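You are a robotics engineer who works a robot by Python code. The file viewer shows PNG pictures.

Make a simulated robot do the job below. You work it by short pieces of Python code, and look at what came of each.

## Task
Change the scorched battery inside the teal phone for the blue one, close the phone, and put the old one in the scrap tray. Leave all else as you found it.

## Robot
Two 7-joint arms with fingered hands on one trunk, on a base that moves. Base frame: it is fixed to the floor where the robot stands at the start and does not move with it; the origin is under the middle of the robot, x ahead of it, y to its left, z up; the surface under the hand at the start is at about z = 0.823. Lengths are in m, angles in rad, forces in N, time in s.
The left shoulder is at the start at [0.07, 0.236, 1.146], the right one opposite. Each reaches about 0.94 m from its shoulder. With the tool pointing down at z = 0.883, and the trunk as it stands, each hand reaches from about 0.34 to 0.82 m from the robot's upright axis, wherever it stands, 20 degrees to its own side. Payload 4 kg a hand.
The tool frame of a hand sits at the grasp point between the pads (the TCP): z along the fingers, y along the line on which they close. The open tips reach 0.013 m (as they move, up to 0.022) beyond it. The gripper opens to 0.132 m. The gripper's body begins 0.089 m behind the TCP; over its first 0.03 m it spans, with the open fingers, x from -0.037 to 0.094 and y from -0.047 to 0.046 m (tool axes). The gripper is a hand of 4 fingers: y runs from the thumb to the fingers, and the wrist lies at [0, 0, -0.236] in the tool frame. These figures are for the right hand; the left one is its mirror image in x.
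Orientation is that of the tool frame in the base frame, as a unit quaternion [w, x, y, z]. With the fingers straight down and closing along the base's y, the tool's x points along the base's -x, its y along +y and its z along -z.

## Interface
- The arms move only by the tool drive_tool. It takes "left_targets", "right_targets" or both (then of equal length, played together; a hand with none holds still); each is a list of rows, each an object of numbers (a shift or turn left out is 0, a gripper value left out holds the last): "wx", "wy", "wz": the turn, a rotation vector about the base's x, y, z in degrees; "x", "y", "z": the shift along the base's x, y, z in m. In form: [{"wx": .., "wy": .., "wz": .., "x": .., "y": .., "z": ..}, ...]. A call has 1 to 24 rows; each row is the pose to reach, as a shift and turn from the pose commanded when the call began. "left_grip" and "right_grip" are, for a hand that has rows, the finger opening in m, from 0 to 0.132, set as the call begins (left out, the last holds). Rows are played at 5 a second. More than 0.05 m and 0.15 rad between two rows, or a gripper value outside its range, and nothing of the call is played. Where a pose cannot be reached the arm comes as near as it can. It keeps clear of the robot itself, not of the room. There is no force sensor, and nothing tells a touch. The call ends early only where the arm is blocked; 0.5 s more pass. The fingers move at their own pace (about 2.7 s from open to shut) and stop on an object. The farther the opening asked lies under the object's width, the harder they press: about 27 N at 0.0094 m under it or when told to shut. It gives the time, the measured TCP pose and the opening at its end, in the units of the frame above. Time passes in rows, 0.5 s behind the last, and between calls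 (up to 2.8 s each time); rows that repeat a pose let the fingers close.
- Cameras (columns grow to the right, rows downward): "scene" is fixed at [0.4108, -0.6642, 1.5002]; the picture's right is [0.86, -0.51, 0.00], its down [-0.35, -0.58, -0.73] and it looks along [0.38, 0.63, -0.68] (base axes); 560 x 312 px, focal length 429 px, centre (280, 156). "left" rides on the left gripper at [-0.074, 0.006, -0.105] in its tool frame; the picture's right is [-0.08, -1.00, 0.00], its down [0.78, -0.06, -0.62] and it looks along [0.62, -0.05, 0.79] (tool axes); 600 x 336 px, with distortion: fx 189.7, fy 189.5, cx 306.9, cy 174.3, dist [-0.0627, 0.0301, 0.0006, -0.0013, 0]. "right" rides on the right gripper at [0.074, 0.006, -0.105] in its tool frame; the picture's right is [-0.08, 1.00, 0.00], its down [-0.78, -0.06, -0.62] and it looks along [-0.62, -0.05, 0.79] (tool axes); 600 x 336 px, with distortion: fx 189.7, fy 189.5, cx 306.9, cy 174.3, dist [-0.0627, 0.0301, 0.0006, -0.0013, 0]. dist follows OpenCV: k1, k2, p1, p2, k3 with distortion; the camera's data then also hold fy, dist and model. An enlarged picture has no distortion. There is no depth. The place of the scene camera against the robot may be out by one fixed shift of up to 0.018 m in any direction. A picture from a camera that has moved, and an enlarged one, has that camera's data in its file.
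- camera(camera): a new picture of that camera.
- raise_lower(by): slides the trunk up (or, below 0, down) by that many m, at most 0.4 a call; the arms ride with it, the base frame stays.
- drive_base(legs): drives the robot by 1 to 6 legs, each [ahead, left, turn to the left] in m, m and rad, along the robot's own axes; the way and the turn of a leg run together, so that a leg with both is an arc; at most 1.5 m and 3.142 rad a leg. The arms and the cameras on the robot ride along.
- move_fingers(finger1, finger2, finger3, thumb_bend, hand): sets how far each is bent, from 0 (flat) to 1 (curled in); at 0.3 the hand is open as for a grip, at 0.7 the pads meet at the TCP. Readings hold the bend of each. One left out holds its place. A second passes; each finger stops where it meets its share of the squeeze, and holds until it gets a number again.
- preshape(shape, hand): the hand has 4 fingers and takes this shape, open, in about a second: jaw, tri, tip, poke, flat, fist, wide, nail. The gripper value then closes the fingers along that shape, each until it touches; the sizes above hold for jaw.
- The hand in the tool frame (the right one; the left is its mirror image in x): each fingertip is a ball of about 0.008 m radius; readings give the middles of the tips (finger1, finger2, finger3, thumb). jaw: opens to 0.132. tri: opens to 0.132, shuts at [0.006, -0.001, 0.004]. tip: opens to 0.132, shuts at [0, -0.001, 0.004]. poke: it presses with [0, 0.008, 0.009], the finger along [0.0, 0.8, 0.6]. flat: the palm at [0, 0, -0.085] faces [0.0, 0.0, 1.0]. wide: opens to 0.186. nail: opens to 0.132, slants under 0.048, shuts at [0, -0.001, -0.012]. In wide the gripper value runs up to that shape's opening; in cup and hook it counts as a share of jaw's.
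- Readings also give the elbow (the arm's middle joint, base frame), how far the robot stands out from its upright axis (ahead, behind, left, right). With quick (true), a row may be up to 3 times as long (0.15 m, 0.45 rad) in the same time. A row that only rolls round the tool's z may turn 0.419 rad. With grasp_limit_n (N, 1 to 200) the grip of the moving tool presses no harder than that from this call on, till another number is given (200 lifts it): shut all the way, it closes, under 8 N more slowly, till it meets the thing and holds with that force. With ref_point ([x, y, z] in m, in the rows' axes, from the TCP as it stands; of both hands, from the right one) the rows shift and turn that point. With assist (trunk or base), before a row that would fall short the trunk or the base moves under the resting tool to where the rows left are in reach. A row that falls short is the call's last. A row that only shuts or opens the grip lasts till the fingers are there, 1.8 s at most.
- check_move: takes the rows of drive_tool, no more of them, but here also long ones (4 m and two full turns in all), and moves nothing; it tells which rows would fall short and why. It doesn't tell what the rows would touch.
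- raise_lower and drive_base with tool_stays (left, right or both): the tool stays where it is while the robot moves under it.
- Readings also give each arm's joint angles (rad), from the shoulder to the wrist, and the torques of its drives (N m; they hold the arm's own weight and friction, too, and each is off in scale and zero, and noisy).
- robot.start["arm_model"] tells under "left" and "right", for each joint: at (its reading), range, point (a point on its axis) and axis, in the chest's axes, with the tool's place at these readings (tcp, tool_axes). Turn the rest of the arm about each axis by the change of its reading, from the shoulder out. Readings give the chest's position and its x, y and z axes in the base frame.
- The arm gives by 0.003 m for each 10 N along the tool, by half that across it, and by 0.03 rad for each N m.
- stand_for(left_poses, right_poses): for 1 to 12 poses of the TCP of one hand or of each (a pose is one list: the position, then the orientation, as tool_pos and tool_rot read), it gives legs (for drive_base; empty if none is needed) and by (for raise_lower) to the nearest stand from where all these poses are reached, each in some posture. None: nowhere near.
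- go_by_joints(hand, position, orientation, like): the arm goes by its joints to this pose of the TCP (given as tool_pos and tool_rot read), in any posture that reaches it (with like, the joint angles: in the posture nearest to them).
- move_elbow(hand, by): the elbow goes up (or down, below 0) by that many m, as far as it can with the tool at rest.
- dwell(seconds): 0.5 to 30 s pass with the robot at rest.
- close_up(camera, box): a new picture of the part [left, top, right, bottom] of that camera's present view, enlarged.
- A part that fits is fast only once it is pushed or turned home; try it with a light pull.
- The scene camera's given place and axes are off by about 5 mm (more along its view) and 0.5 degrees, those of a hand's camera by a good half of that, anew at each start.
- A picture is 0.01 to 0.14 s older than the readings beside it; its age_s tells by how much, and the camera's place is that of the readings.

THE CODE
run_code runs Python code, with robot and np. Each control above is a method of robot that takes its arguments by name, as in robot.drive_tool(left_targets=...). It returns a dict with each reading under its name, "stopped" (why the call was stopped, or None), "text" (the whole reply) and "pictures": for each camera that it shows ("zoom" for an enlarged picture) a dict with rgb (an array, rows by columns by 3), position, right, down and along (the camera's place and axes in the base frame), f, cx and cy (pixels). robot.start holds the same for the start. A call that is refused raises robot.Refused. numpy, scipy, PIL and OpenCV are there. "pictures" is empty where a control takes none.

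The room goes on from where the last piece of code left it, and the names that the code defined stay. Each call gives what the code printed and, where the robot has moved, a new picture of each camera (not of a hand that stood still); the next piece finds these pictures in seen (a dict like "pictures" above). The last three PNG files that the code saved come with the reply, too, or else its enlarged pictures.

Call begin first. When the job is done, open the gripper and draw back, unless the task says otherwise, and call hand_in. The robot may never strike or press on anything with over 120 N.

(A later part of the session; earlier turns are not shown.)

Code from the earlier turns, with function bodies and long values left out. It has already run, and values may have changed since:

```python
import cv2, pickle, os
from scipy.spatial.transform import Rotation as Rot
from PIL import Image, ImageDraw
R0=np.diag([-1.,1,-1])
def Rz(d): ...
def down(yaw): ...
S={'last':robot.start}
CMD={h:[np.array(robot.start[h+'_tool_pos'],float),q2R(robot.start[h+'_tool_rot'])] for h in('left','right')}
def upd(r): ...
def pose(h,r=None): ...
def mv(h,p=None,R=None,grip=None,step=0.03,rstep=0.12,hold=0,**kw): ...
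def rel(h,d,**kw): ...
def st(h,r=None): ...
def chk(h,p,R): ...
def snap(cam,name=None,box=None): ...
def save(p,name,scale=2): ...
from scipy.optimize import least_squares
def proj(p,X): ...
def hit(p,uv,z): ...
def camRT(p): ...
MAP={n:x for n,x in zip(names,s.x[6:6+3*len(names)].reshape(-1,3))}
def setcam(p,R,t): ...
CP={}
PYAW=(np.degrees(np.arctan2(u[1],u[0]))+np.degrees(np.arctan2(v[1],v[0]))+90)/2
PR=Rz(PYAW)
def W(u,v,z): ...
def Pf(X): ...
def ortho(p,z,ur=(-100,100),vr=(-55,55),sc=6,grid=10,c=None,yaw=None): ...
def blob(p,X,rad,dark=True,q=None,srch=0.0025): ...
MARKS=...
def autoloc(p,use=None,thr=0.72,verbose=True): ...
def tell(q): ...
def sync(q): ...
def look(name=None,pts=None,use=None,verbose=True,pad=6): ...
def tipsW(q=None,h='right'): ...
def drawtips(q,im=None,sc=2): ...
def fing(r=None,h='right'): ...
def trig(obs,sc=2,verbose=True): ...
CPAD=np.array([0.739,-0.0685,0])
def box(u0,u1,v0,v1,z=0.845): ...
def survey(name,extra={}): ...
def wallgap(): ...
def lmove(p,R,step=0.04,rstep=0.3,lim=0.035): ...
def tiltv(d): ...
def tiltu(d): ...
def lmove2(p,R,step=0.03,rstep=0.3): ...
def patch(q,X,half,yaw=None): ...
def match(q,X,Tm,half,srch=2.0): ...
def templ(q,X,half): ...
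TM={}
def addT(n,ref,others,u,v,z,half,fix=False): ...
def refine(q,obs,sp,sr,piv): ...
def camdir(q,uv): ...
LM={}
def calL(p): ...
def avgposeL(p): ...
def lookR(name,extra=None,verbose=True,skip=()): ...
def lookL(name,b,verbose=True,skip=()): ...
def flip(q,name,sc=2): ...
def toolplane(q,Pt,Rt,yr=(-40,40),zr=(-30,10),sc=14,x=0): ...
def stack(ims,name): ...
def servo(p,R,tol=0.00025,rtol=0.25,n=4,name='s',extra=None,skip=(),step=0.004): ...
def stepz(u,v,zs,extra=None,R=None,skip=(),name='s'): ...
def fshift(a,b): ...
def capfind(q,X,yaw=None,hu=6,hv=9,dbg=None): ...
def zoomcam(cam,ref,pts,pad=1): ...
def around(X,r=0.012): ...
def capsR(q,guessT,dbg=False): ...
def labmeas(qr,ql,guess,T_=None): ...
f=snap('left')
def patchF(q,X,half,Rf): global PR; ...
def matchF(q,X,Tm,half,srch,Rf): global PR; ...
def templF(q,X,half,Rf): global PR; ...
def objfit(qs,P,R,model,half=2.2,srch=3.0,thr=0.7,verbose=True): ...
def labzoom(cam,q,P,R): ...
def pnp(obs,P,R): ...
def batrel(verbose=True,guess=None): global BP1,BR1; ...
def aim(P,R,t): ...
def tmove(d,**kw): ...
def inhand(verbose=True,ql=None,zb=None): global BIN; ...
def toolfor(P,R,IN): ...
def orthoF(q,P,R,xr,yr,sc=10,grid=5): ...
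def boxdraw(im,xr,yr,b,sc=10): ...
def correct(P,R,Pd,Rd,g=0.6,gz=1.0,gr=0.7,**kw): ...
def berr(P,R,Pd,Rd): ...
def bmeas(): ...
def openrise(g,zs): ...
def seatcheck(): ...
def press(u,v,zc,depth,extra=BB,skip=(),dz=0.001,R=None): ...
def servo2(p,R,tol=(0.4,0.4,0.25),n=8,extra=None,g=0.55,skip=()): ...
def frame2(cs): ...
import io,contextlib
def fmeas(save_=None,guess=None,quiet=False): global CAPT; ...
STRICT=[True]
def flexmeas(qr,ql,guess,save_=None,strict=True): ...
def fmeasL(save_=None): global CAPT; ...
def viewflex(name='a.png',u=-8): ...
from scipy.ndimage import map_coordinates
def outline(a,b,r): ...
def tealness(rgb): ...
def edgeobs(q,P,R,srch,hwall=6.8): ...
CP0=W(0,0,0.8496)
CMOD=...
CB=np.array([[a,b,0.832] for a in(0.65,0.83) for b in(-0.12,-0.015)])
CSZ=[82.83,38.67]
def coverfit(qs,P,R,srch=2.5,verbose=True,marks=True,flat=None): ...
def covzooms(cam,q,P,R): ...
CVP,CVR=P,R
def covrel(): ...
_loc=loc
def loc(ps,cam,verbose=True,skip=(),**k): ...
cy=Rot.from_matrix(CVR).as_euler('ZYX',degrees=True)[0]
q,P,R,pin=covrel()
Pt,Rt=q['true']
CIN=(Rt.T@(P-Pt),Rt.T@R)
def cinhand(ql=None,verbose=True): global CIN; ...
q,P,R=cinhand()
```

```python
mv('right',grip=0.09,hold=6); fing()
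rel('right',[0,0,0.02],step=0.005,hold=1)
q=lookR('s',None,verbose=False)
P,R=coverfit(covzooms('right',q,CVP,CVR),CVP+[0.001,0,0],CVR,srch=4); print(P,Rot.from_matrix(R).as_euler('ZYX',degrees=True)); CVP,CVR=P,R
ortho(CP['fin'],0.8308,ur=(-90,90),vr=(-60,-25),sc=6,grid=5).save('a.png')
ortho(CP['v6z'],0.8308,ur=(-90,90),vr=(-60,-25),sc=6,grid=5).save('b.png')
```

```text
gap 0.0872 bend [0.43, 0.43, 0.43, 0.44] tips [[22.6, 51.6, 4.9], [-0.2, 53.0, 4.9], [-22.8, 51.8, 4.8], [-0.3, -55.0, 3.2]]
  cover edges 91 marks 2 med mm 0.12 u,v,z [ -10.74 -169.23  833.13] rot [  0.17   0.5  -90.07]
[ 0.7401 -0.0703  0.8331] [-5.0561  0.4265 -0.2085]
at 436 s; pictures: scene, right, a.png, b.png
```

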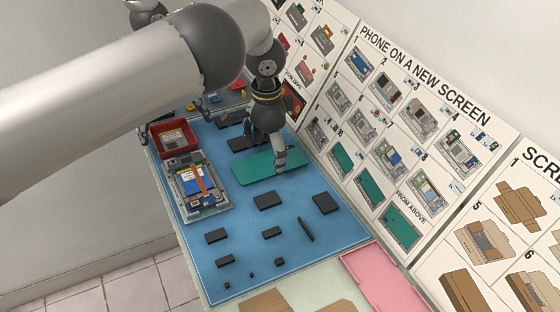

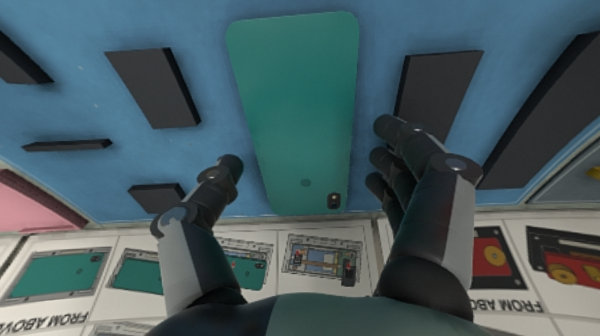

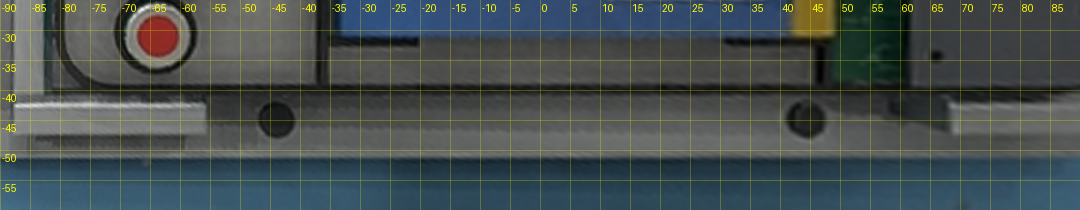

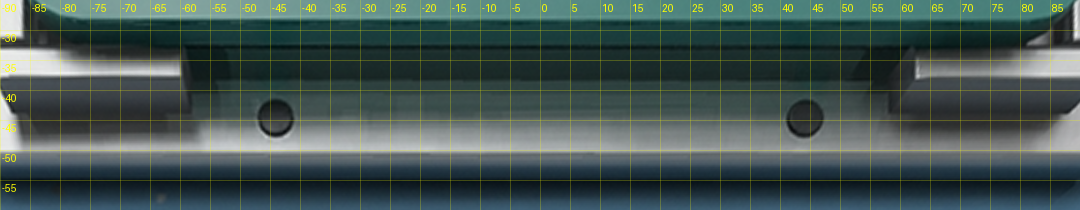

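```python
cy=-5.0; CVR=Rz(cy); CVP[2]=0.8328
q,P,R,pin=covrel()
for tz in(12,7,5.0,4.2,3.5):
    e=pin*1e3-[0,-0.8,0]
    tmove([0.6*e[0],0.6*e[1],pin[2]*1e3-tz if tz>4.5 else (0.8 if pin[2]>0.0039 else 0.3)],step=0.004,hold=1,**({'grip':0.083} if tz==12 else {})); q,P,R,pin=covrel()
fing(); print(Pf(P))
```

```text
cover in tool [-0.43 -2.87 26.35] [-0.01  0.17  0.15] world [ 0.7399 -0.0703  0.8329] [15.05, 2.37, 5.86, -2.86]
  cover in tool [-0.56 -0.78 12.22] [-0.02  0.23  0.17] world [ 0.7401 -0.0701  0.8326] [15.64, 3.15, 6.5, -1.88]
  cover in tool [ 0.15 -1.73  7.29] [-0.04  0.22  0.17] world [ 0.7402 -0.0693  0.8323] [15.09, 2.0, 6.38, -2.2]
  cover in tool [-0.2  -0.46  5.08] [-0.03  0.21  0.19] world [ 0.7404 -0.0699  0.8331] [15.24, 1.12, 5.93, -2.45]
  cover in tool [ 0.91 -0.78  4.46] [0.05 0.09 0.21] world [ 0.7399 -0.0704  0.8327] [14.02, 2.94, 6.53, -2.2]
  cover in tool [ 0.86 -0.6   4.25] [0.1  0.09 0.19] world [ 0.7397 -0.0704  0.8327] [14.93, 2.34, 6.18, -1.52]
gap 0.081 bend [0.45, 0.45, 0.45, 0.46] tips [[23.4, 50.1, 5.1], [-0.3, 48.8, 4.8], [-23.4, 49.9, 4.7], [0.5, -51.8, 4.0]]
[ -10.8951 -168.8364    0.8327]
at 439 s; pictures: scene, right, 2100_zoom.png, 2102_zoom.png, 2104_zoom.png
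```

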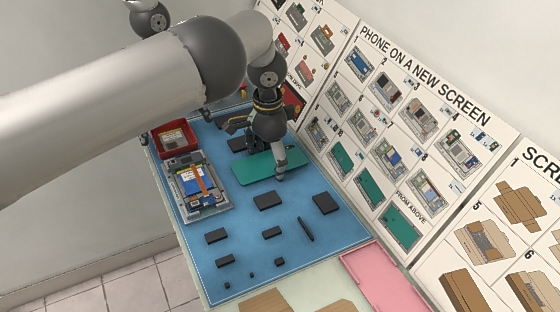

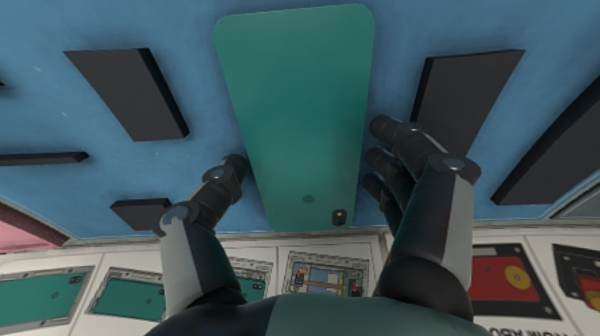

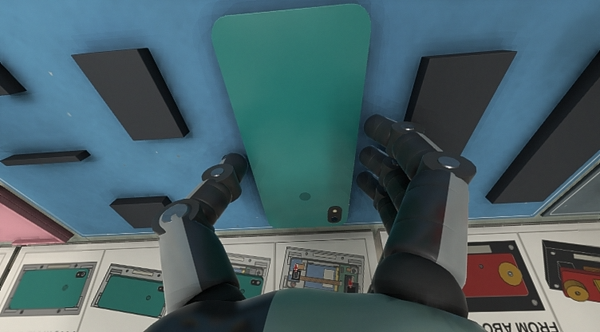

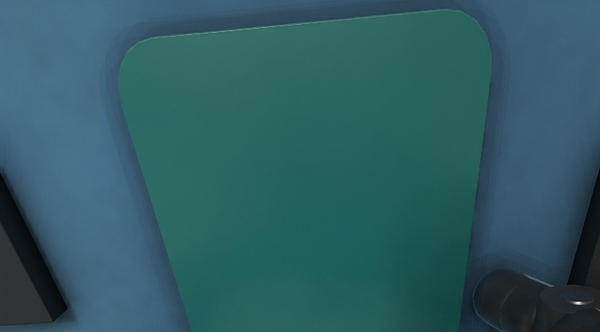

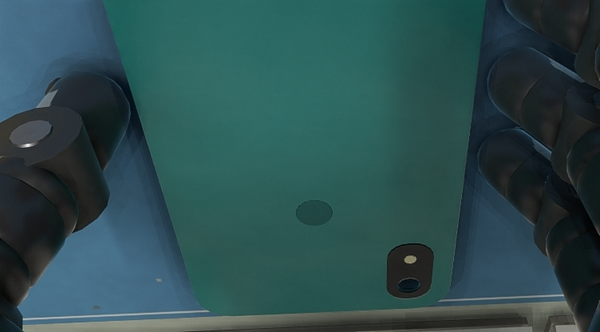

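```python
tmove([0,0,0.6],hold=0)
r=mv('right',grip=0.068,hold=4,grasp_limit_n=3.5); fing(); q,P,R,pin=covrel()
Pt,Rt=q['true']; CIN=(Rt.T@(P-Pt),Rt.T@R); P0=P.copy(); good=False
rel('right',[0,0,0.0115],step=0.004); 
try:
    q,P,R=cinhand(); roll=np.degrees(np.arccos(R[2,2])); good=(P[2]>0.8395 and roll<3)
except RuntimeError as ex: print(ex)
if good:
    t=Pf(P); rel('right',PR@np.array([(-7-t[0])*1e-3,(-126.8-t[1])*1e-3,0]),step=0.009)
    try:
        q,P,R=cinhand(); dz=np.clip(0.8388-P[2],-0.006,0)
    except RuntimeError as ex: print(ex); dz=-0.004
    rel('right',[0,0,dz],step=0.003)
else:
    rel('right',[0,0,-0.0095],step=0.004)
mv('right',grip=0.09,hold=6); fing(); print(good)
q=lookR('s',None,verbose=False); g=P.copy(); g[2]=0.838 if good else 0.8328
P,R=coverfit(covzooms('right',q,g,CVR),g,CVR,srch=4); print(P,Rot.from_matrix(R).as_euler('ZYX',degrees=True))
ql=lookL('tl',np.array([[a,b,0.835] for a in(0.6,0.72) for b in(-0.11,-0.02)])); flip(ql,'a.png')
```

```text
gap 0.0759 bend [0.47, 0.47, 0.47, 0.47] tips [[23.1, 46.1, 4.3], [-0.9, 45.6, 4.2], [-23.9, 45.6, 4.8], [0.5, -46.8, 3.9]]
  cover in tool [0.18 0.02 4.12] [0.32 0.15 0.41] world [ 0.7403 -0.0688  0.8323] [13.92, 1.86, 5.23, -1.8]
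  cover edges 87 marks 2 med mm 0.06 u,v,z [ -10.09 -169.56  841.87] rot [  0.28   0.31 -90.23]
  in tool [ 0.04 -0.62  3.98] [0.04 0.47 0.39] gap 0.0748
  cover edges 86 marks 2 med mm 0.07 u,v,z [  -6.86 -126.03  843.51] rot [  0.03   0.13 -90.26]
  in tool [ 0.31 -0.63  3.91] [0.07 0.34 0.41] gap 0.0748
gap 0.0886 bend [0.43, 0.43, 0.43, 0.43] tips [[22.2, 53.0, 5.0], [0.9, 53.0, 5.2], [-23.5, 53.1, 5.4], [0.1, -55.1, 4.0]]
True
  cover edges 86 marks 2 med mm 0.06 u,v,z [  -6.72 -125.44  838.6 ] rot [ -0.29   0.2  -90.29]
[ 0.6969 -0.0625  0.8386] [-5.2779 -0.0606 -0.3087]
left marks 14 / 14 dx [-1.8 -1.9  1.7 -4.8 -1.2 -3.2] err max 0.25 med 0.04
at 447 s; pictures: scene, right, a.png
```

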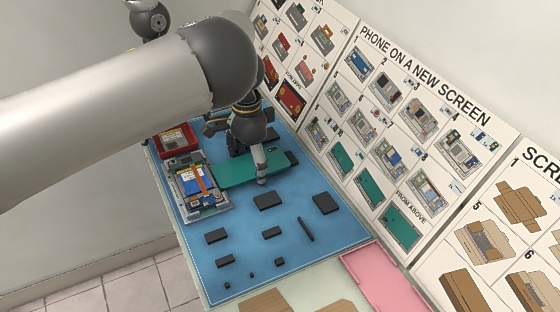

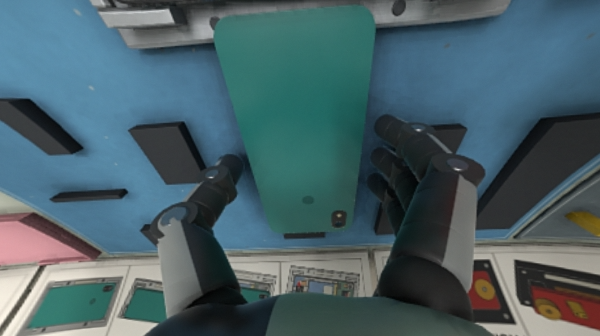

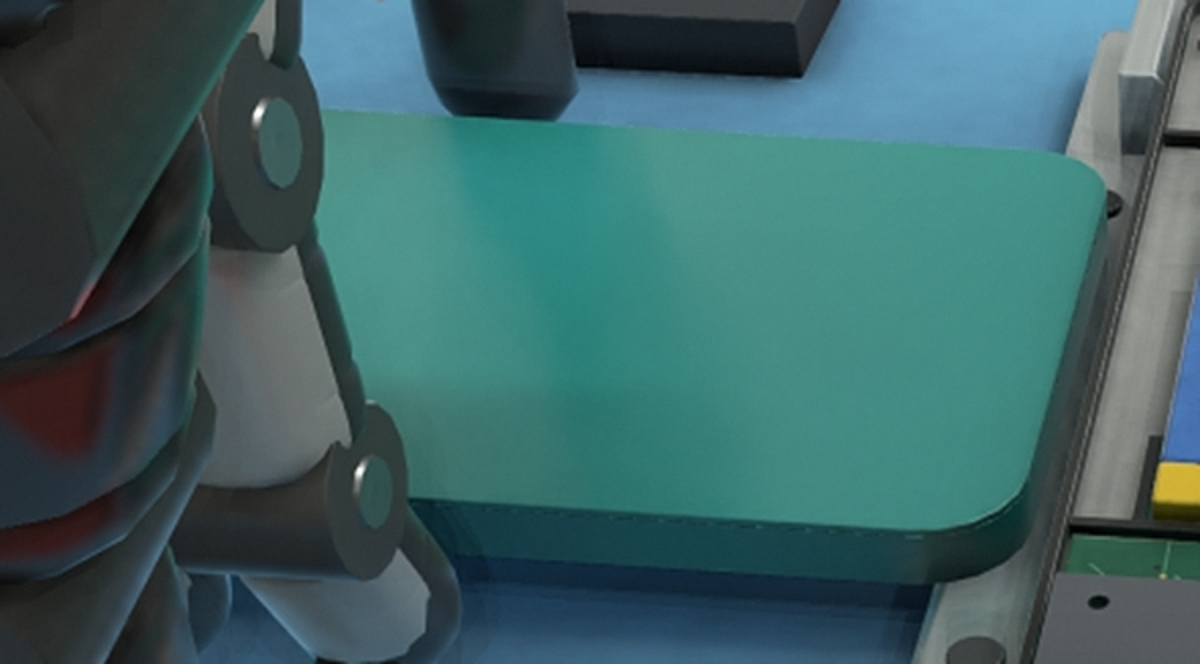

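```python
CVP,CVR=P.copy(),Rz(-5.28)
mv('right',grip=0.084,hold=3); q,P,R,pin=covrel()
for tz in(2.0,0.9):
    e=pin*1e3-[0,-0.8,0]
    tmove([0.5*e[0],0.5*e[1],pin[2]*1e3-tz],step=0.002,hold=1); q,P,R,pin=covrel()
r=mv('right',grip=0.06,hold=6,grasp_limit_n=10); fing(); q,P,R,pin=covrel()
Pt,Rt=q['true']; CIN=(Rt.T@(P-Pt),Rt.T@R)
rel('right',[0,0,0.003],step=0.0015,hold=1); q,P,R=cinhand()
upd(robot.dwell(seconds=2)); q,P,R=cinhand()
```

```text
cover in tool [ 0.31 -0.74  3.14] [-0.01  0.12  0.42] world [ 0.6969 -0.0625  0.8386] [15.03, 1.89, 8.1, -1.56]
  cover in tool [-0.24 -0.6   2.63] [-0.03  0.11  0.43] world [ 0.6969 -0.0625  0.8386] [14.09, 3.45, 8.0, -0.53]
  cover in tool [ 0.11 -0.56  0.58] [-0.02  0.09  0.38] world [ 0.6969 -0.0625  0.8387] [14.94, 1.99, 7.37, -1.26]
gap 0.0729 bend [0.48, 0.48, 0.48, 0.48] tips [[22.8, 44.0, 5.4], [0.5, 43.7, 5.0], [-23.0, 43.8, 5.3], [1.0, -47.1, 3.4]]
  cover in tool [-0.01 -0.92  0.1 ] [0.01 0.17 0.22] world [ 0.6969 -0.0628  0.8389] [14.52, 2.16, 7.95, -1.67]
  cover edges 85 marks 2 med mm 0.07 u,v,z [  -6.98 -125.25  841.46] rot [ -0.41   0.24 -90.13]
  in tool [-0.1  -0.88  0.22] [0.42 0.08 0.28] gap 0.0729
  cover edges 86 marks 2 med mm 0.08 u,v,z [  -7.23 -125.18  841.55] rot [ -0.52   0.39 -90.15]
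  in tool [-0.24 -0.84  0.26] [0.58 0.1  0.28] gap 0.0729
at 455 s; pictures: scene, right, 2186_zoom.png, 2188_zoom.png, 2190_zoom.png
```

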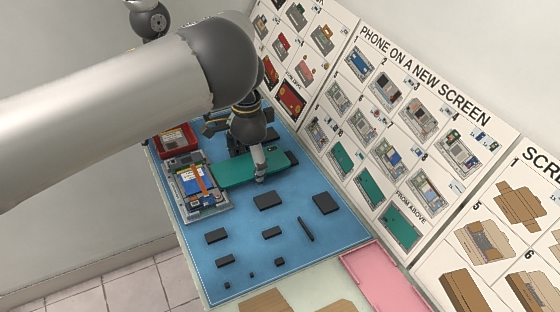

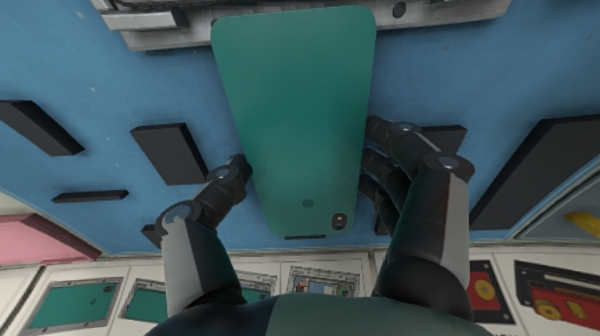

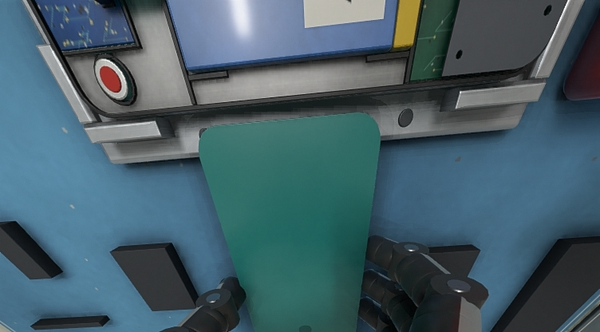

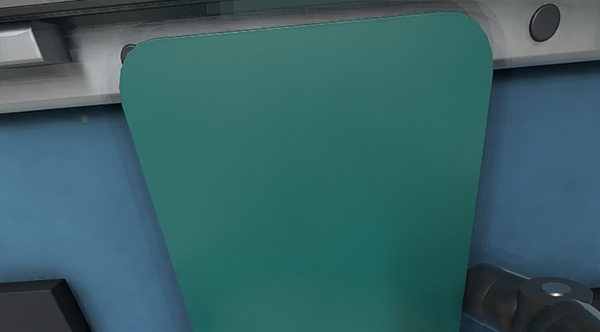

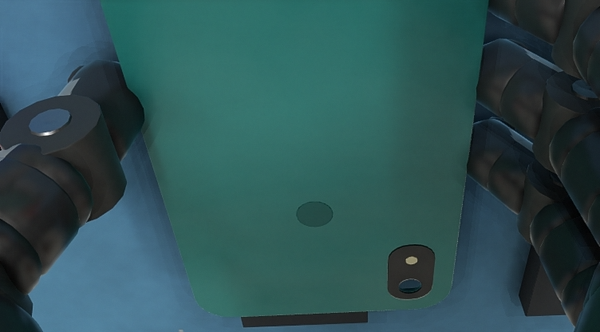

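```python
import inspect
p,R=CMD['right']
r=mv('right',p+[0,0,0.012],R,step=0.004)
r=mv('right',np.array([p[0],p[1],0.885]),R,step=0.01,hold=1)
st('right',r)
```

```text
right t 456.8 pos [ 0.6953 -0.0622  0.8856] err mm [-1.5 -0.2  0.6] rot err [-0.01 -0.23  0.09] gap 0.0729 q [1.768, 0.024, -1.986, 1.316, -1.218, 0.286, 1.388] tq [14.92, 3.27, 7.45, -1.77, 0.15, 0.0, -0.04]
at 457 s; pictures: scene, right
```

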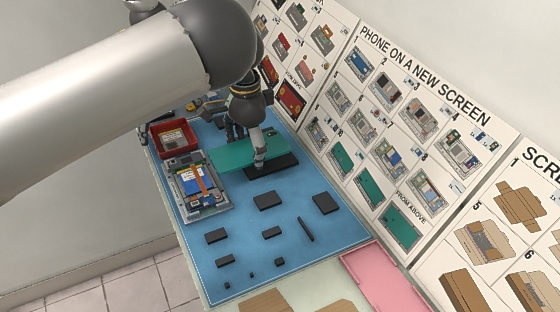

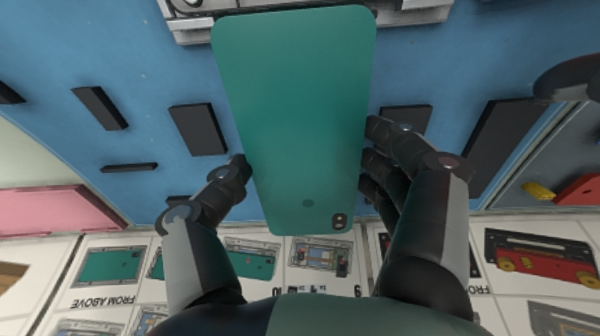

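```python
print(chk('right',W(-5,-45,0.885),down(PYAW)))
r=mv('right',W(-12,-70,0.885),down(PYAW),step=0.012,rstep=0.09,hold=1)
st('right',r)
r=mv('right',W(-3,0,0.880),down(PYAW),step=0.01,hold=2)
st('right',r)
snap('left','l0')
```

```text
every row is in reach
right fingertips at the last pose, as now bent (base frame): [[0.572, -0.073, 0.881], [0.574, -0.05, 0.881], [0.576, -0.027, 0.882], [0.664, -0.058, 0.882]]
{'stopped': None, 'text': 'every row is in reach\nright fingertips at the last pose, as now bent (base frame): [[0.572, -0.073, 0.881], [0.574, -0.05, 0.881], [0.576, -0.027, 0.882], [0.664, -0.058, 0.882]]', 'every row is in reach': '', 'right fingertips at the last pose, as now bent (base frame)': [[0.572, -0.073, 0.881], [0.574, -0.05, 0.881], [0.576, -0.027, 0.882], [0.664, -0.058, 0.882]], 'pictures': {}}
right t 460.8 pos [ 0.6408 -0.0643  0.8858] err mm [-0.4 -1.4  0.8] rot err [0.57 0.06 0.04] gap 0.0729 q [1.936, 0.028, -2.171, 1.618, -0.956, 0.333, 0.103] tq [13.94, 3.84, 7.28, -2.52, 0.12, -0.09, -0.12]
right t 462.9 pos [ 0.5732 -0.0491  0.8799] err mm [ 1.  -1.2 -0.1] rot err [ 0.56 -0.11  0.04] gap 0.0729 q [1.946, 0.021, -2.112, 1.822, -0.962, 0.234, 0.29] tq [12.21, 5.65, 6.98, -1.23, 0.07, 0.02, -0.02]
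at 463 s; pictures: scene, right
```

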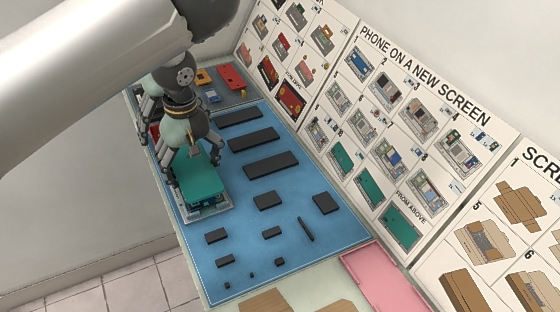

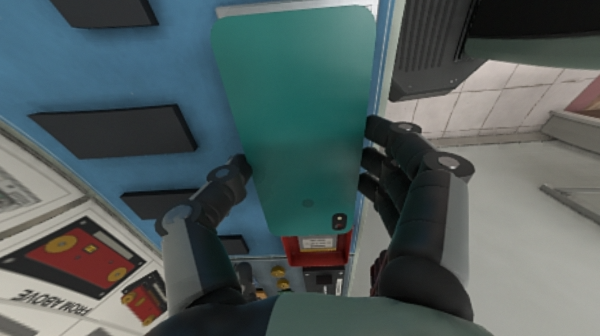

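```python
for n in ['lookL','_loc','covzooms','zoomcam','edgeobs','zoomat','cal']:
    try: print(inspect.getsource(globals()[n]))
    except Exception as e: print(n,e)
f=snap('left'); save(f,'l0',2)
ql=lookL('l1',box(0,85,-50,50))
save(ql,'l1',2)
```

```text
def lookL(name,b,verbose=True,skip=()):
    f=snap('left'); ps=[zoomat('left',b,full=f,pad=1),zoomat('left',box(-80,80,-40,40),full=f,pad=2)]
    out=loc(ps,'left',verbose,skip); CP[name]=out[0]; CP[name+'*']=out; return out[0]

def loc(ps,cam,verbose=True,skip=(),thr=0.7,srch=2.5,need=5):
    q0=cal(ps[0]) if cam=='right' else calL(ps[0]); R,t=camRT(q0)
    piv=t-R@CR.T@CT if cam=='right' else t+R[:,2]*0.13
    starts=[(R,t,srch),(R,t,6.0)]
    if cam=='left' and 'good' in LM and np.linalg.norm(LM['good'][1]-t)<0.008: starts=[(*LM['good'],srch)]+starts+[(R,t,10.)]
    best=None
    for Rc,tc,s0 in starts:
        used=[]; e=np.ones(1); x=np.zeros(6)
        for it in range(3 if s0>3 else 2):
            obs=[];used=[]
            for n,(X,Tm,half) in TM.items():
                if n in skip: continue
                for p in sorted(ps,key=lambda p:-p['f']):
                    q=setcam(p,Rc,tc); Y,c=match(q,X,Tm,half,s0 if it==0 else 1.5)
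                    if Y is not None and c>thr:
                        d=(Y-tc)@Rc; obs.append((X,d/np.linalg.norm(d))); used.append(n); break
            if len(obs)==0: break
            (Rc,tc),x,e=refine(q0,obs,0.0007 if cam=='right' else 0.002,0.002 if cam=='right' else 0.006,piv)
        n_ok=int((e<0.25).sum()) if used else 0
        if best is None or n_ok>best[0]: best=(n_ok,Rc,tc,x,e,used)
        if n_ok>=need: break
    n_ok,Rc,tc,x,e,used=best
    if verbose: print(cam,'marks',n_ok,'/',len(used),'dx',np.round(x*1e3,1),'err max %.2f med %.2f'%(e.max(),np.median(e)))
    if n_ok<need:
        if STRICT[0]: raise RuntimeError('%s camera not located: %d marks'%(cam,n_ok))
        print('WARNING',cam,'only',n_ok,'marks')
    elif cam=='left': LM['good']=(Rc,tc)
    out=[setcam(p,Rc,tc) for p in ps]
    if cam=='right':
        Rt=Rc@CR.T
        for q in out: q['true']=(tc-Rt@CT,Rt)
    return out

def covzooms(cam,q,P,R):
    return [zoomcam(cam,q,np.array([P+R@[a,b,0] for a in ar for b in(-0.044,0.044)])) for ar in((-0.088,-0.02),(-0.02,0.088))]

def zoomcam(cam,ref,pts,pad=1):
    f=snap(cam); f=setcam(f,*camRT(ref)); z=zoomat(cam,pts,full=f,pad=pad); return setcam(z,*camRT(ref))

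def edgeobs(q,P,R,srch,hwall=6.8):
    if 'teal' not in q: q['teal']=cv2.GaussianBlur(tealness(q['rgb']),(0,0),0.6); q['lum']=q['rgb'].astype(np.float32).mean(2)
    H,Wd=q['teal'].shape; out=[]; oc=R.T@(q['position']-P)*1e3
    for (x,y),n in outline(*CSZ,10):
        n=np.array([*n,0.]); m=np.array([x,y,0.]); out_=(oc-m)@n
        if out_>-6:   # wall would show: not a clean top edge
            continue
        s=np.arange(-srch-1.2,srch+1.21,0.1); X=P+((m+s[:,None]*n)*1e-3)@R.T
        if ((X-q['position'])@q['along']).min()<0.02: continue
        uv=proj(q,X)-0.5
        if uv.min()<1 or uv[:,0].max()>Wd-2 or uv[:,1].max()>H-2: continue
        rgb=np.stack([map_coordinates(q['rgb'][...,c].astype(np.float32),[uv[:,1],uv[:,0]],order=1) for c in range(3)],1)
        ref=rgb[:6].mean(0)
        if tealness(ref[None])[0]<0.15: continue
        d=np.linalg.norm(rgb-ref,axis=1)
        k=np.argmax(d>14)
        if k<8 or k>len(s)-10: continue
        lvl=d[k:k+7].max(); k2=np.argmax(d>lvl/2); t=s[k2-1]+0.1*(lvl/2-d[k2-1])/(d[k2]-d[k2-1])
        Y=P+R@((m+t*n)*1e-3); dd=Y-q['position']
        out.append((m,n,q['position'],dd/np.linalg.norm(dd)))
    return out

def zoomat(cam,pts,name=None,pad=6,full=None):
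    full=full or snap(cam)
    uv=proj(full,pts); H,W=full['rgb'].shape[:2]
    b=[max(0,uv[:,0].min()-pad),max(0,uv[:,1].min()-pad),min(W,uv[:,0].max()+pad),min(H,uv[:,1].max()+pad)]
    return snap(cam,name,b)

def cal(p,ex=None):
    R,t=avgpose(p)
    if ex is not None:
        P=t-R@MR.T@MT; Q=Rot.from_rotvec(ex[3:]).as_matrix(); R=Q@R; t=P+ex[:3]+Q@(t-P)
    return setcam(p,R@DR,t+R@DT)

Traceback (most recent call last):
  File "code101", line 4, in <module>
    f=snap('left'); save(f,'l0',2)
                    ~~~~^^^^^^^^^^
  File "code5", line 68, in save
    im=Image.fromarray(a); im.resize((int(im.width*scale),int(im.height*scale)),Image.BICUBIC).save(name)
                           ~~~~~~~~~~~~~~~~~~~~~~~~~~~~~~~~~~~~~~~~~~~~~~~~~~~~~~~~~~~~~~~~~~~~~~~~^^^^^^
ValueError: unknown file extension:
at 463 s; pictures: none, as the robot has not moved
```

```python
f=snap('left'); save(f,'l0.png',2)
ql=lookL('l1',box(0,85,-50,50))
save(ql,'l1.png',2)
print(LM.keys())
```

```text
left marks 7 / 7 dx [-2.  -2.1  1.5 -5.6 -1.  -3.5] err max 0.04 med 0.02
dict_keys(['DR', 'DT', 'good'])
at 463 s; pictures: l0.png, l1.png
```

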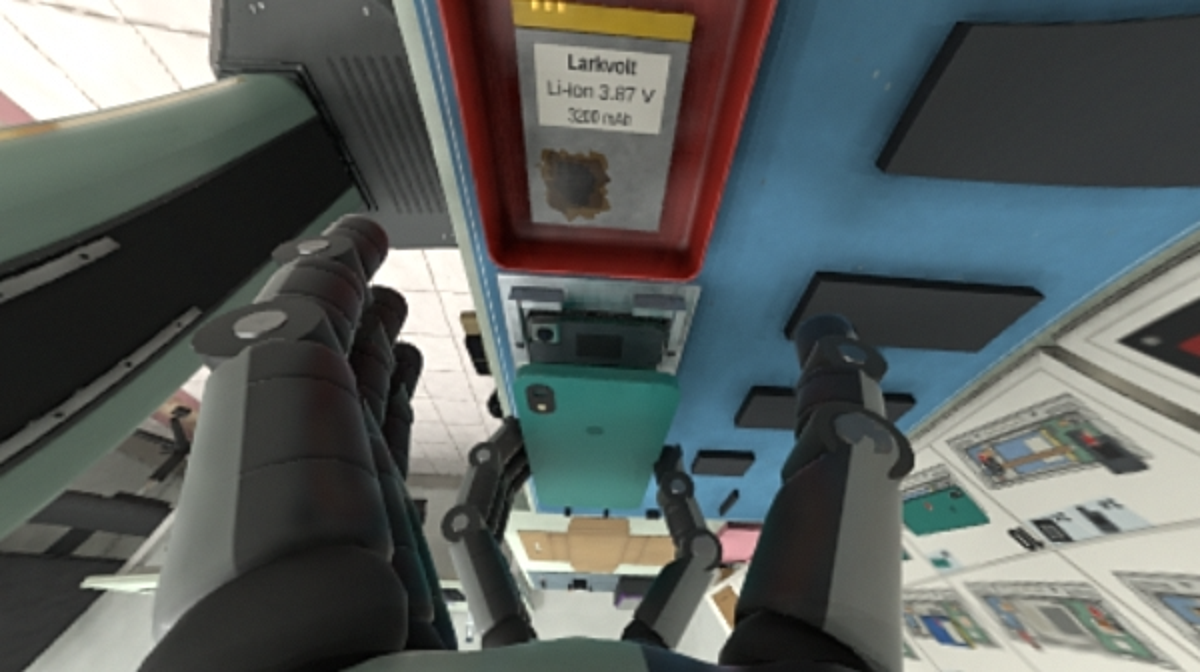

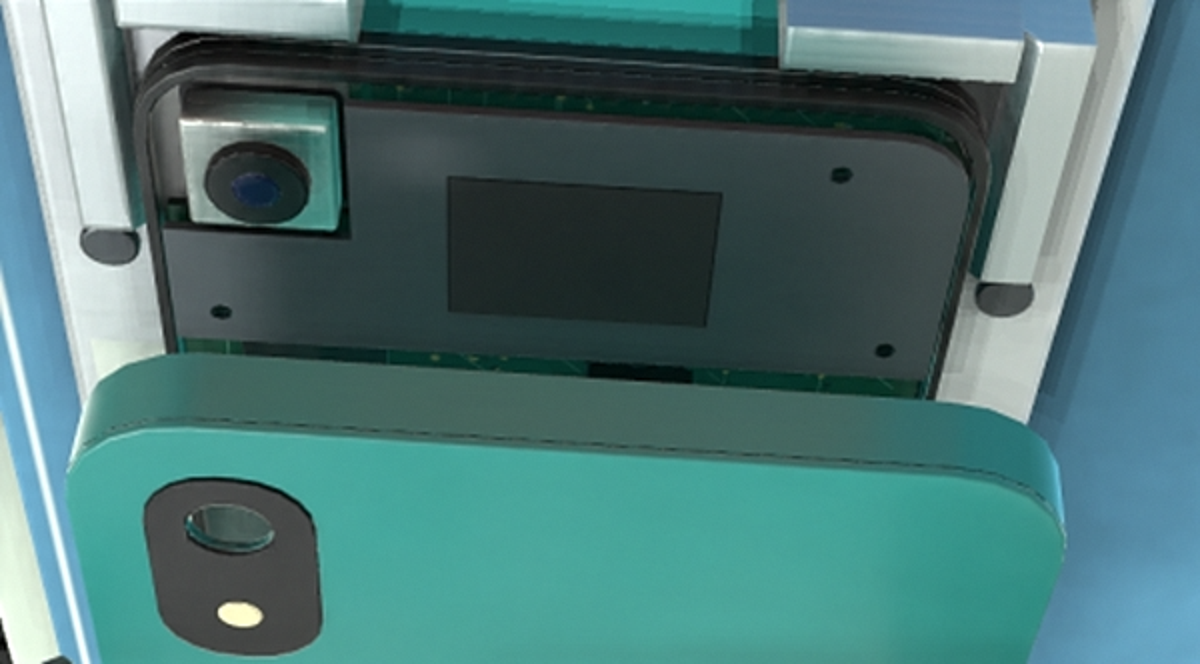

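```python
LG=LM['good']
q=lookR('s',None,verbose=True); Pt,Rt=q['true']; P,R=Pt+Rt@CIN[0],Rt@CIN[1]
print('pred',Pf(P))
Pl,Rl=coverfit(covzooms('left',ql,P,R),P,R)
Pr,Rr=coverfit(covzooms('right',q,P,R),P,R)
for n,(X,Tm,half) in TM.items():
    if n in ['gl1','gl2','pa','pb','pc','m1','m2','k5']: print(n,np.round(Pf(X),3),half)
for n in MARKS: print(n,np.round(Pf(MAP[n]),3),MARKS[n])
print(CSZ)
```

```text
right marks 1 / 1 dx [-2.2  0.6  0.1  0.2  0.3  0.7] err max 0.01 med 0.01
WARNING right only 1 marks
true tool: u,v,z [-4.1322  1.0279  0.8801] rot about u,v,z [ 0.01 -0.48  0.01]
pred [-3.8935  0.1861  0.8799]
  cover edges 83 marks 2 med mm 0.09 u,v,z [ -3.72  -1.88 880.26] rot [-0.38 -0.75 -0.26]
  cover edges 85 marks 2 med mm 0.07 u,v,z [ -4.12   0.1  879.86] rot [-0.34 -0.34 -0.3 ]
gl1 [-18.089  44.42    0.831] 3.5
gl2 [17.827 44.444  0.831] 3.5
pa [-198.      27.3      0.831] 2.5
pb [-198.      -6.5      0.831] 2.5
pc [-133.7     26.3      0.831] 2.5
m1 [-216.356   34.615    0.823] 2.2
m2 [-162.549   30.395    0.823] 2.2
k5 [-136.935  -69.972    0.823] 2.0
sFa [-44.084 -45.1     0.831] (0.003, True)
sFb [ 44.046 -45.077   0.831] (0.003, True)
sNa [-44.025  45.063   0.831] (0.003, True)
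sNb [44.063 45.114  0.831] (0.003, True)
k4 [-113.68   -37.613    0.823] (0.0011, False)
k5 [-136.931  -70.033    0.823] (0.0011, False)
k1 [ -48.349 -144.296    0.823] (0.0008, False)
[82.83, 38.67]
at 463 s; pictures: 2211_zoom.png, 2213_zoom.png, 2215_zoom.png
```

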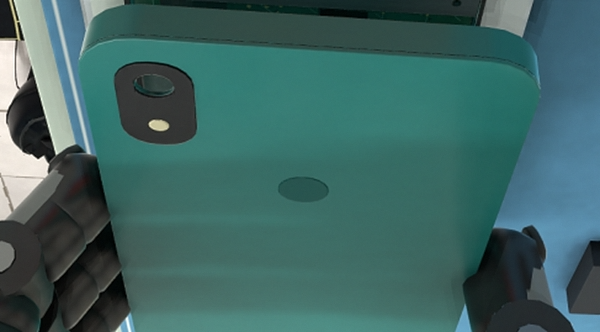

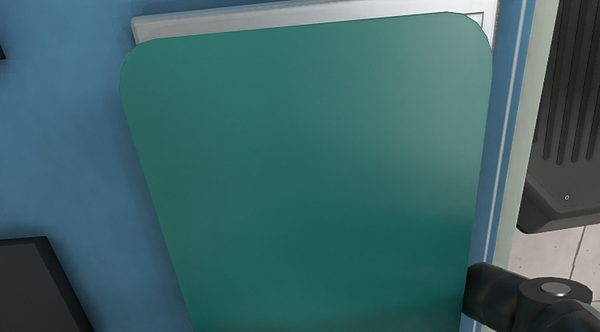

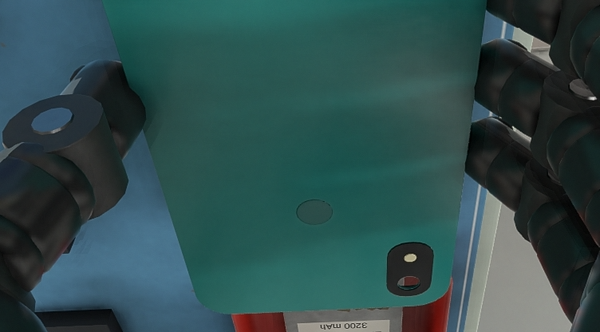

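```python
zA=zoomcam('left',ql,box(40,125,-55,55,0.835))
o=ortho(zA,0.8305,ur=(30,125),vr=(-60,60),sc=7)
o.save('oA.png') if hasattr(o,'save') else None
save(zA,'zA.png',2)
print(Pf(ql['position']))
```

```text
[211.8294  -2.0571   0.9823]
at 463 s; pictures: oA.png, zA.png
```

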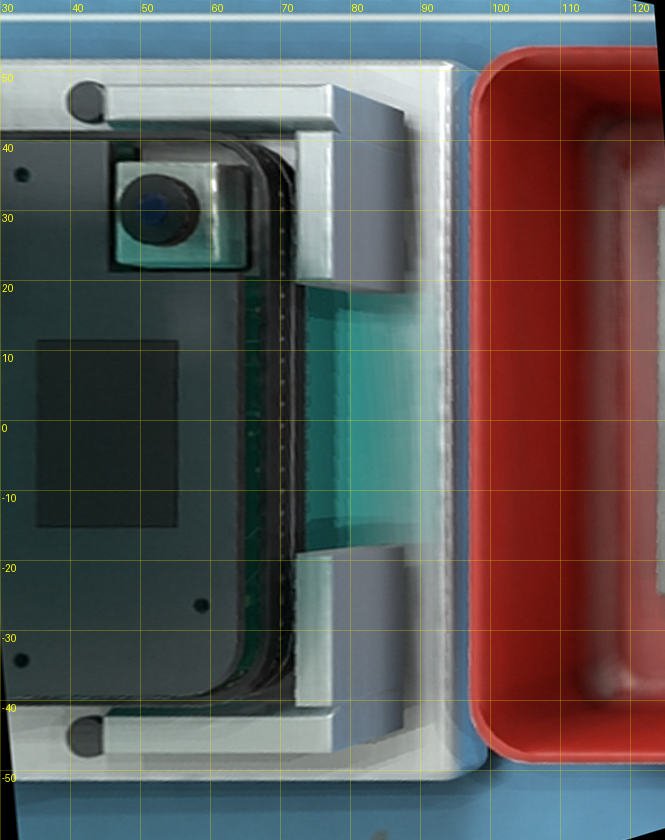

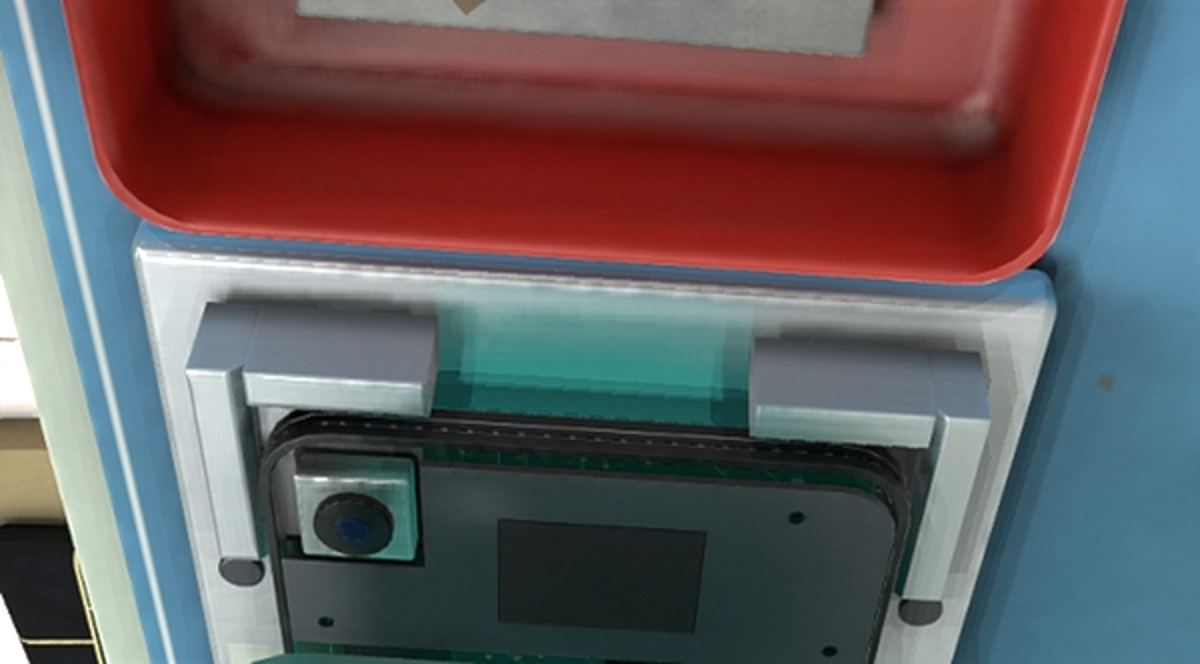

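```python
LB=[box(40,125,-62,55,0.835),box(120,215,-45,45,0.83),box(-60,110,-200,-65,0.83)]
ql=lookL('l1',box(0,85,-50,50))
zs_=[zoomcam('left',ql,b) for b in LB]
stack([z['rgb'] for z in zs_],'zz.png') if False else None
def pick(z,zh,n,half,excl=None):
    g=cv2.cvtColor(z['rgb'],cv2.COLOR_RGB2GRAY); g=cv2.GaussianBlur(g,(0,0),1.2)
    c=cv2.goodFeaturesToTrack(g,60,0.03,22,blockSize=7)[:,0]+0.5; out=[]
    for uv in c:
        X=hit(z,uv,zh)[0]
        if excl is not None and excl(Pf(X)): continue
        if patch(z,X,half+2.6) is None: continue
        out.append((X,templ(z,X,half),half,uv))
        if len(out)>=n: break
    return out
LT=[pick(zs_[0],0.835,10,2.5,lambda p: p[0]<79 and abs(p[1])<47 or abs(p[1])<24 or p[1]>54),
    pick(zs_[1],0.829,8,2.5),
    pick(zs_[2],0.829,6,3.0,lambda p:p[1]>-70)]
ims=[]
for z,L in zip(zs_,LT):
    im=Image.fromarray(z['rgb']).copy(); d=ImageDraw.Draw(im)
    for X,T_,h,uv in L: d.ellipse([uv[0]-5,uv[1]-5,uv[0]+5,uv[1]+5],outline=(255,255,0))
    ims.append(np.array(im)); print([tuple(np.round(Pf(l[0])[:2])) for l in L])
Wm=max(i.shape[1] for i in ims)
Image.fromarray(np.vstack([np.pad(i,((0,0),(0,Wm-i.shape[1]),(0,0))) for i in ims])).save('zz.png')
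LREF=ql
```

```text
left marks 7 / 7 dx [-1.9 -2.1  1.5 -5.6 -1.  -3.6] err max 0.04 med 0.02
[(np.float64(98.0), np.float64(49.0)), (np.float64(81.0), np.float64(-41.0)), (np.float64(91.0), np.float64(43.0)), (np.float64(82.0), np.float64(46.0)), (np.float64(103.0), np.float64(-46.0)), (np.float64(91.0), np.float64(-42.0)), (np.float64(97.0), np.float64(-48.0)), (np.float64(122.0), np.float64(-35.0)), (np.float64(97.0), np.float64(26.0))]
[(np.float64(182.0), np.float64(-3.0)), (np.float64(183.0), np.float64(10.0)), (np.float64(177.0), np.float64(7.0)), (np.float64(185.0), np.float64(2.0)), (np.float64(176.0), np.float64(1.0)), (np.float64(177.0), np.float64(-9.0)), (np.float64(176.0), np.float64(15.0)), (np.float64(186.0), np.float64(-8.0))]
[(np.float64(-55.0), np.float64(-270.0)), (np.float64(-18.0), np.float64(-222.0)), (np.float64(-48.0), np.float64(-295.0)), (np.float64(-36.0), np.float64(-310.0)), (np.float64(-37.0), np.float64(-251.0)), (np.float64(-73.0), np.float64(-72.0))]
at 463 s; pictures: zz.png
```

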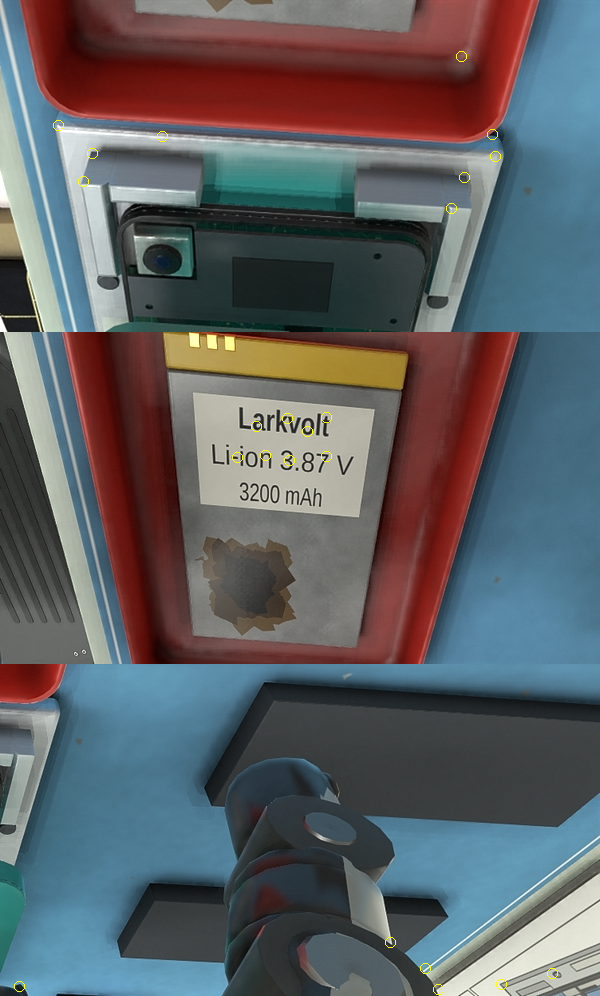

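```python
def man(z,uvs,zh,half):
    out=[]
    for uv in uvs:
        X=hit(z,uv,zh)[0]
        if patch(z,X,half+2.6) is None: print('skip',uv); continue
        out.append((X,templ(z,X,half),half,uv))
    return out
LT[2]=man(zs_[2],[(205,133),(557,162),(119,287),(150,220),(79,78),(268,22)],0.827,3.0)
LT[1]=LT[1][:4]+man(zs_[1],[(210,211),(360,313),(193,303),(375,77)],0.829,2.5)
LT[0]=LT[0]+man(zs_[0],[(528,191),(202,162),(356,171)],0.829,2.0)
def trackL(verbose=True):
    zz=[zoomcam('left',LREF,b) for b in LB]; Rc,tc=camRT(LREF)
    for it in range(2):
        obs=[]
        for z,L in zip(zz,LT):
            z=setcam(z,Rc,tc)
            for X,T_,h,uv in L:
                Y,c=match(z,X,T_,h,2.0 if it==0 else 1.0)
                if Y is not None and c>0.75:
                    d=(Y-tc)@Rc; obs.append((X,d/np.linalg.norm(d)))
        if len(obs)<8: raise RuntimeError('left track: %d'%len(obs))
        (Rc,tc),x,e=refine(LREF,obs,0.0005,0.0008,LREF['position']+LREF['along']*0.13)
    if verbose: print('  trackL',len(obs),'dx',np.round(x*1e3,2),'err max %.2f med %.2f'%(e.max(),np.median(e)))
    return setcam(LREF,Rc,tc)
Pd=W(0,0,0.8497)
def cmeas(P,R,verbose=True):
    qL=trackL(verbose); P,R=coverfit(covzooms('left',qL,P,R),P,R,verbose=verbose); return qL,P,R
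qL,P,R=cmeas(Pl,Rl)
P0=pose('right')[0].copy()
tgt=W(0,0,0.865)
correct(P,R,tgt,PR,g=0.9,gz=1.0,gr=0.6)
st('right')
qL,P,R=cmeas(tgt,PR)
berr(P,R,Pd,PR)
```

```text
trackL 26 dx [-0.    0.   -0.    0.01 -0.03 -0.02] err max 0.08 med 0.01
  cover edges 84 marks 2 med mm 0.10 u,v,z [ -3.85  -1.87 880.16] rot [-0.38 -0.72 -0.25]
right t 464.8 pos [ 0.572  -0.0452  0.8662] err mm [ 1.2 -0.9  1.4] rot err [ 0.43  0.22 -0.2 ] gap 0.0729 q [1.916, -0.005, -2.124, 1.792, -0.96, 0.225, 0.288] tq [12.54, 5.74, 7.3, -0.76, 0.14, -0.15, 0.01]
  trackL 26 dx [ 0.14 -0.05 -0.04  0.41  0.02  0.01] err max 0.13 med 0.01
  cover edges 83 marks 2 med mm 0.07 u,v,z [  0.03  -0.18 866.24] rot [ 0.02 -0.22 -0.29]
  err mm [ 0.03 -0.18 16.54] deg [ 0.02 -0.22 -0.29] [12.54, 5.74, 7.3, -0.76]
at 465 s; pictures: scene, right, 2243_zoom.png, 2245_zoom.png, 2247_zoom.png
```

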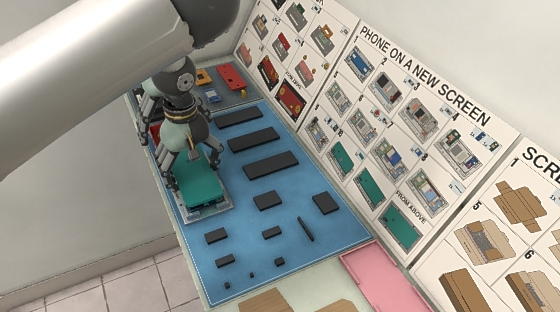

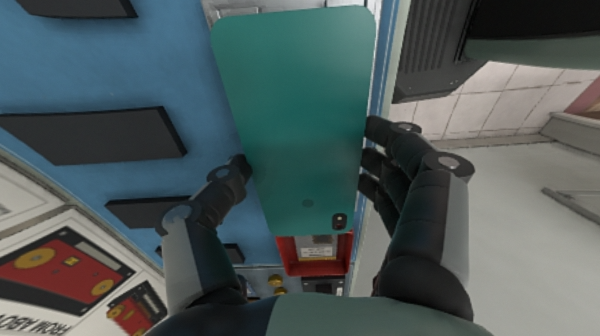

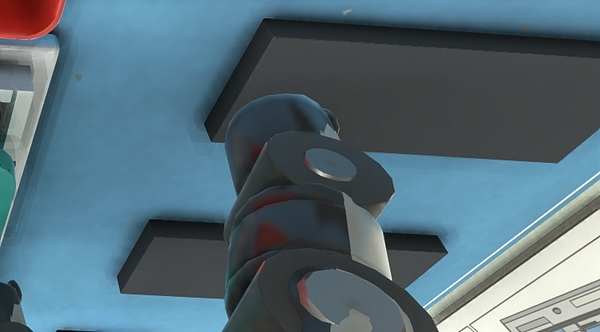

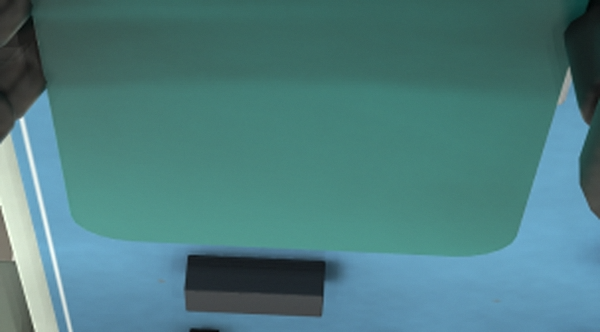

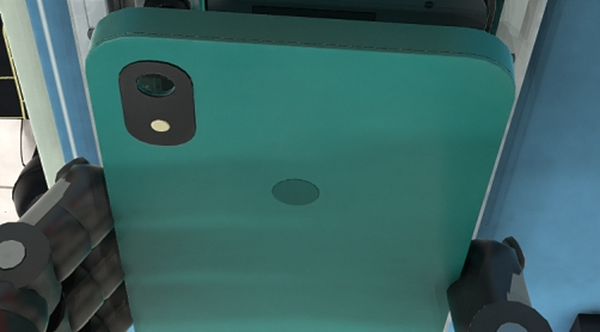

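```python
q=lookR('s',None,verbose=True)
zN=zoomcam('right',q,box(-100,-30,-55,55,0.838))
save(zN,'zN.png',2)
for k in ['c0','c1','c2','v2z','v4z','v6z','v8z','v9z','i1B','i2B','i3B','i4B','t0','fg','e1','nb1','nb2','nb3','fin','cv','bg']:
    p=CP[k]; uv=proj(p,[W(-86,40,0.84),W(-86,-40,0.84)]); print(k,np.round(Pf(p['position']),3),round(p['f']),p['rgb'].shape,np.round(uv).tolist())
print(Pf(q['position']))
```

```text
right marks 0 / 2 dx [-1.1 -3.   1.2  3.   0.4  1.2] err max 0.39 med 0.34
WARNING right only 0 marks
true tool: u,v,z [-3.7083  1.3618  0.8674] rot about u,v,z [ 0.42 -0.12  0.05]
c0 [-75.088   7.907   0.957] 363 (332, 600, 3) [[448.0, -154.0], [112.0, -117.0]]
c1 [-75.619   6.34    0.957] 366 (332, 600, 3) [[452.0, -153.0], [113.0, -119.0]]
c2 [-74.343   6.247   0.963] 370 (332, 600, 3) [[449.0, -150.0], [120.0, -118.0]]
v2z [-129.578  -12.024    1.067] 446 (332, 600, 3) [[423.0, 42.0], [249.0, 39.0]]
v4z [-26.386  96.403   1.068] 628 (332, 600, 3) [[42.0, 60.0], [73.0, 264.0]]
v6z [ -27.854 -157.088    1.066] 731 (332, 600, 3) [[541.0, 306.0], [571.0, 130.0]]
v8z [-11.715 156.192   1.004] 546 (332, 600, 3) [[26.0, 100.0], [94.0, 263.0]]
v9z [-214.793  -20.096    1.   ] 606 (332, 600, 3) [[480.0, 58.0], [228.0, 58.0]]
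i1B [-51.003   6.441   1.007] 769 (332, 600, 3) [[578.0, -217.0], [20.0, -153.0]]
i2B [-106.413    7.075    1.006] 780 (332, 600, 3) [[516.0, -21.0], [82.0, 17.0]]
i3B [ -3.039 144.549   0.939] 1094 (332, 600, 3) [[-10.0, 19.0], [253.0, 304.0]]
i4B [-95.188   5.61    1.042] 825 (332, 600, 3) [[497.0, -16.0], [99.0, 20.0]]
t0 [-85.673  -1.548   1.036] 573 (332, 600, 3) [[447.0, -6.0], [150.0, 21.0]]
fg [-82.908  -1.979   0.95 ] 994 (332, 600, 3) [[803.0, -662.0], [-137.0, -570.0]]
e1 [-67.022   6.303   1.005] 562 (332, 600, 3) [[464.0, -225.0], [87.0, -186.0]]
nb1 [-187.549  -86.242    1.006] 666 (332, 600, 3) [[873.0, 244.0], [586.0, 263.0]]
nb2 [-107.694  -26.603    0.995] 590 (332, 600, 3) [[456.0, -799.0], [417.0, -94.0]]
nb3 [-105.288  -37.778    0.985] 524 (332, 600, 3) [[496.0, -899.0], [463.0, -101.0]]
fin [-92.042   5.878   1.006] 346 (332, 600, 3) [[402.0, 7.0], [198.0, 25.0]]
cv [ -3.068 -73.198   1.005] 327 (332, 600, 3) [[-129.0, -652.0], [78.0, -81.0]]
bg [-77.384   6.045   0.949] 533 (332, 600, 3) [[537.0, -305.0], [8.0, -251.0]]
[-79.5109   6.7041   0.9735]
at 465 s; pictures: zN.png
```

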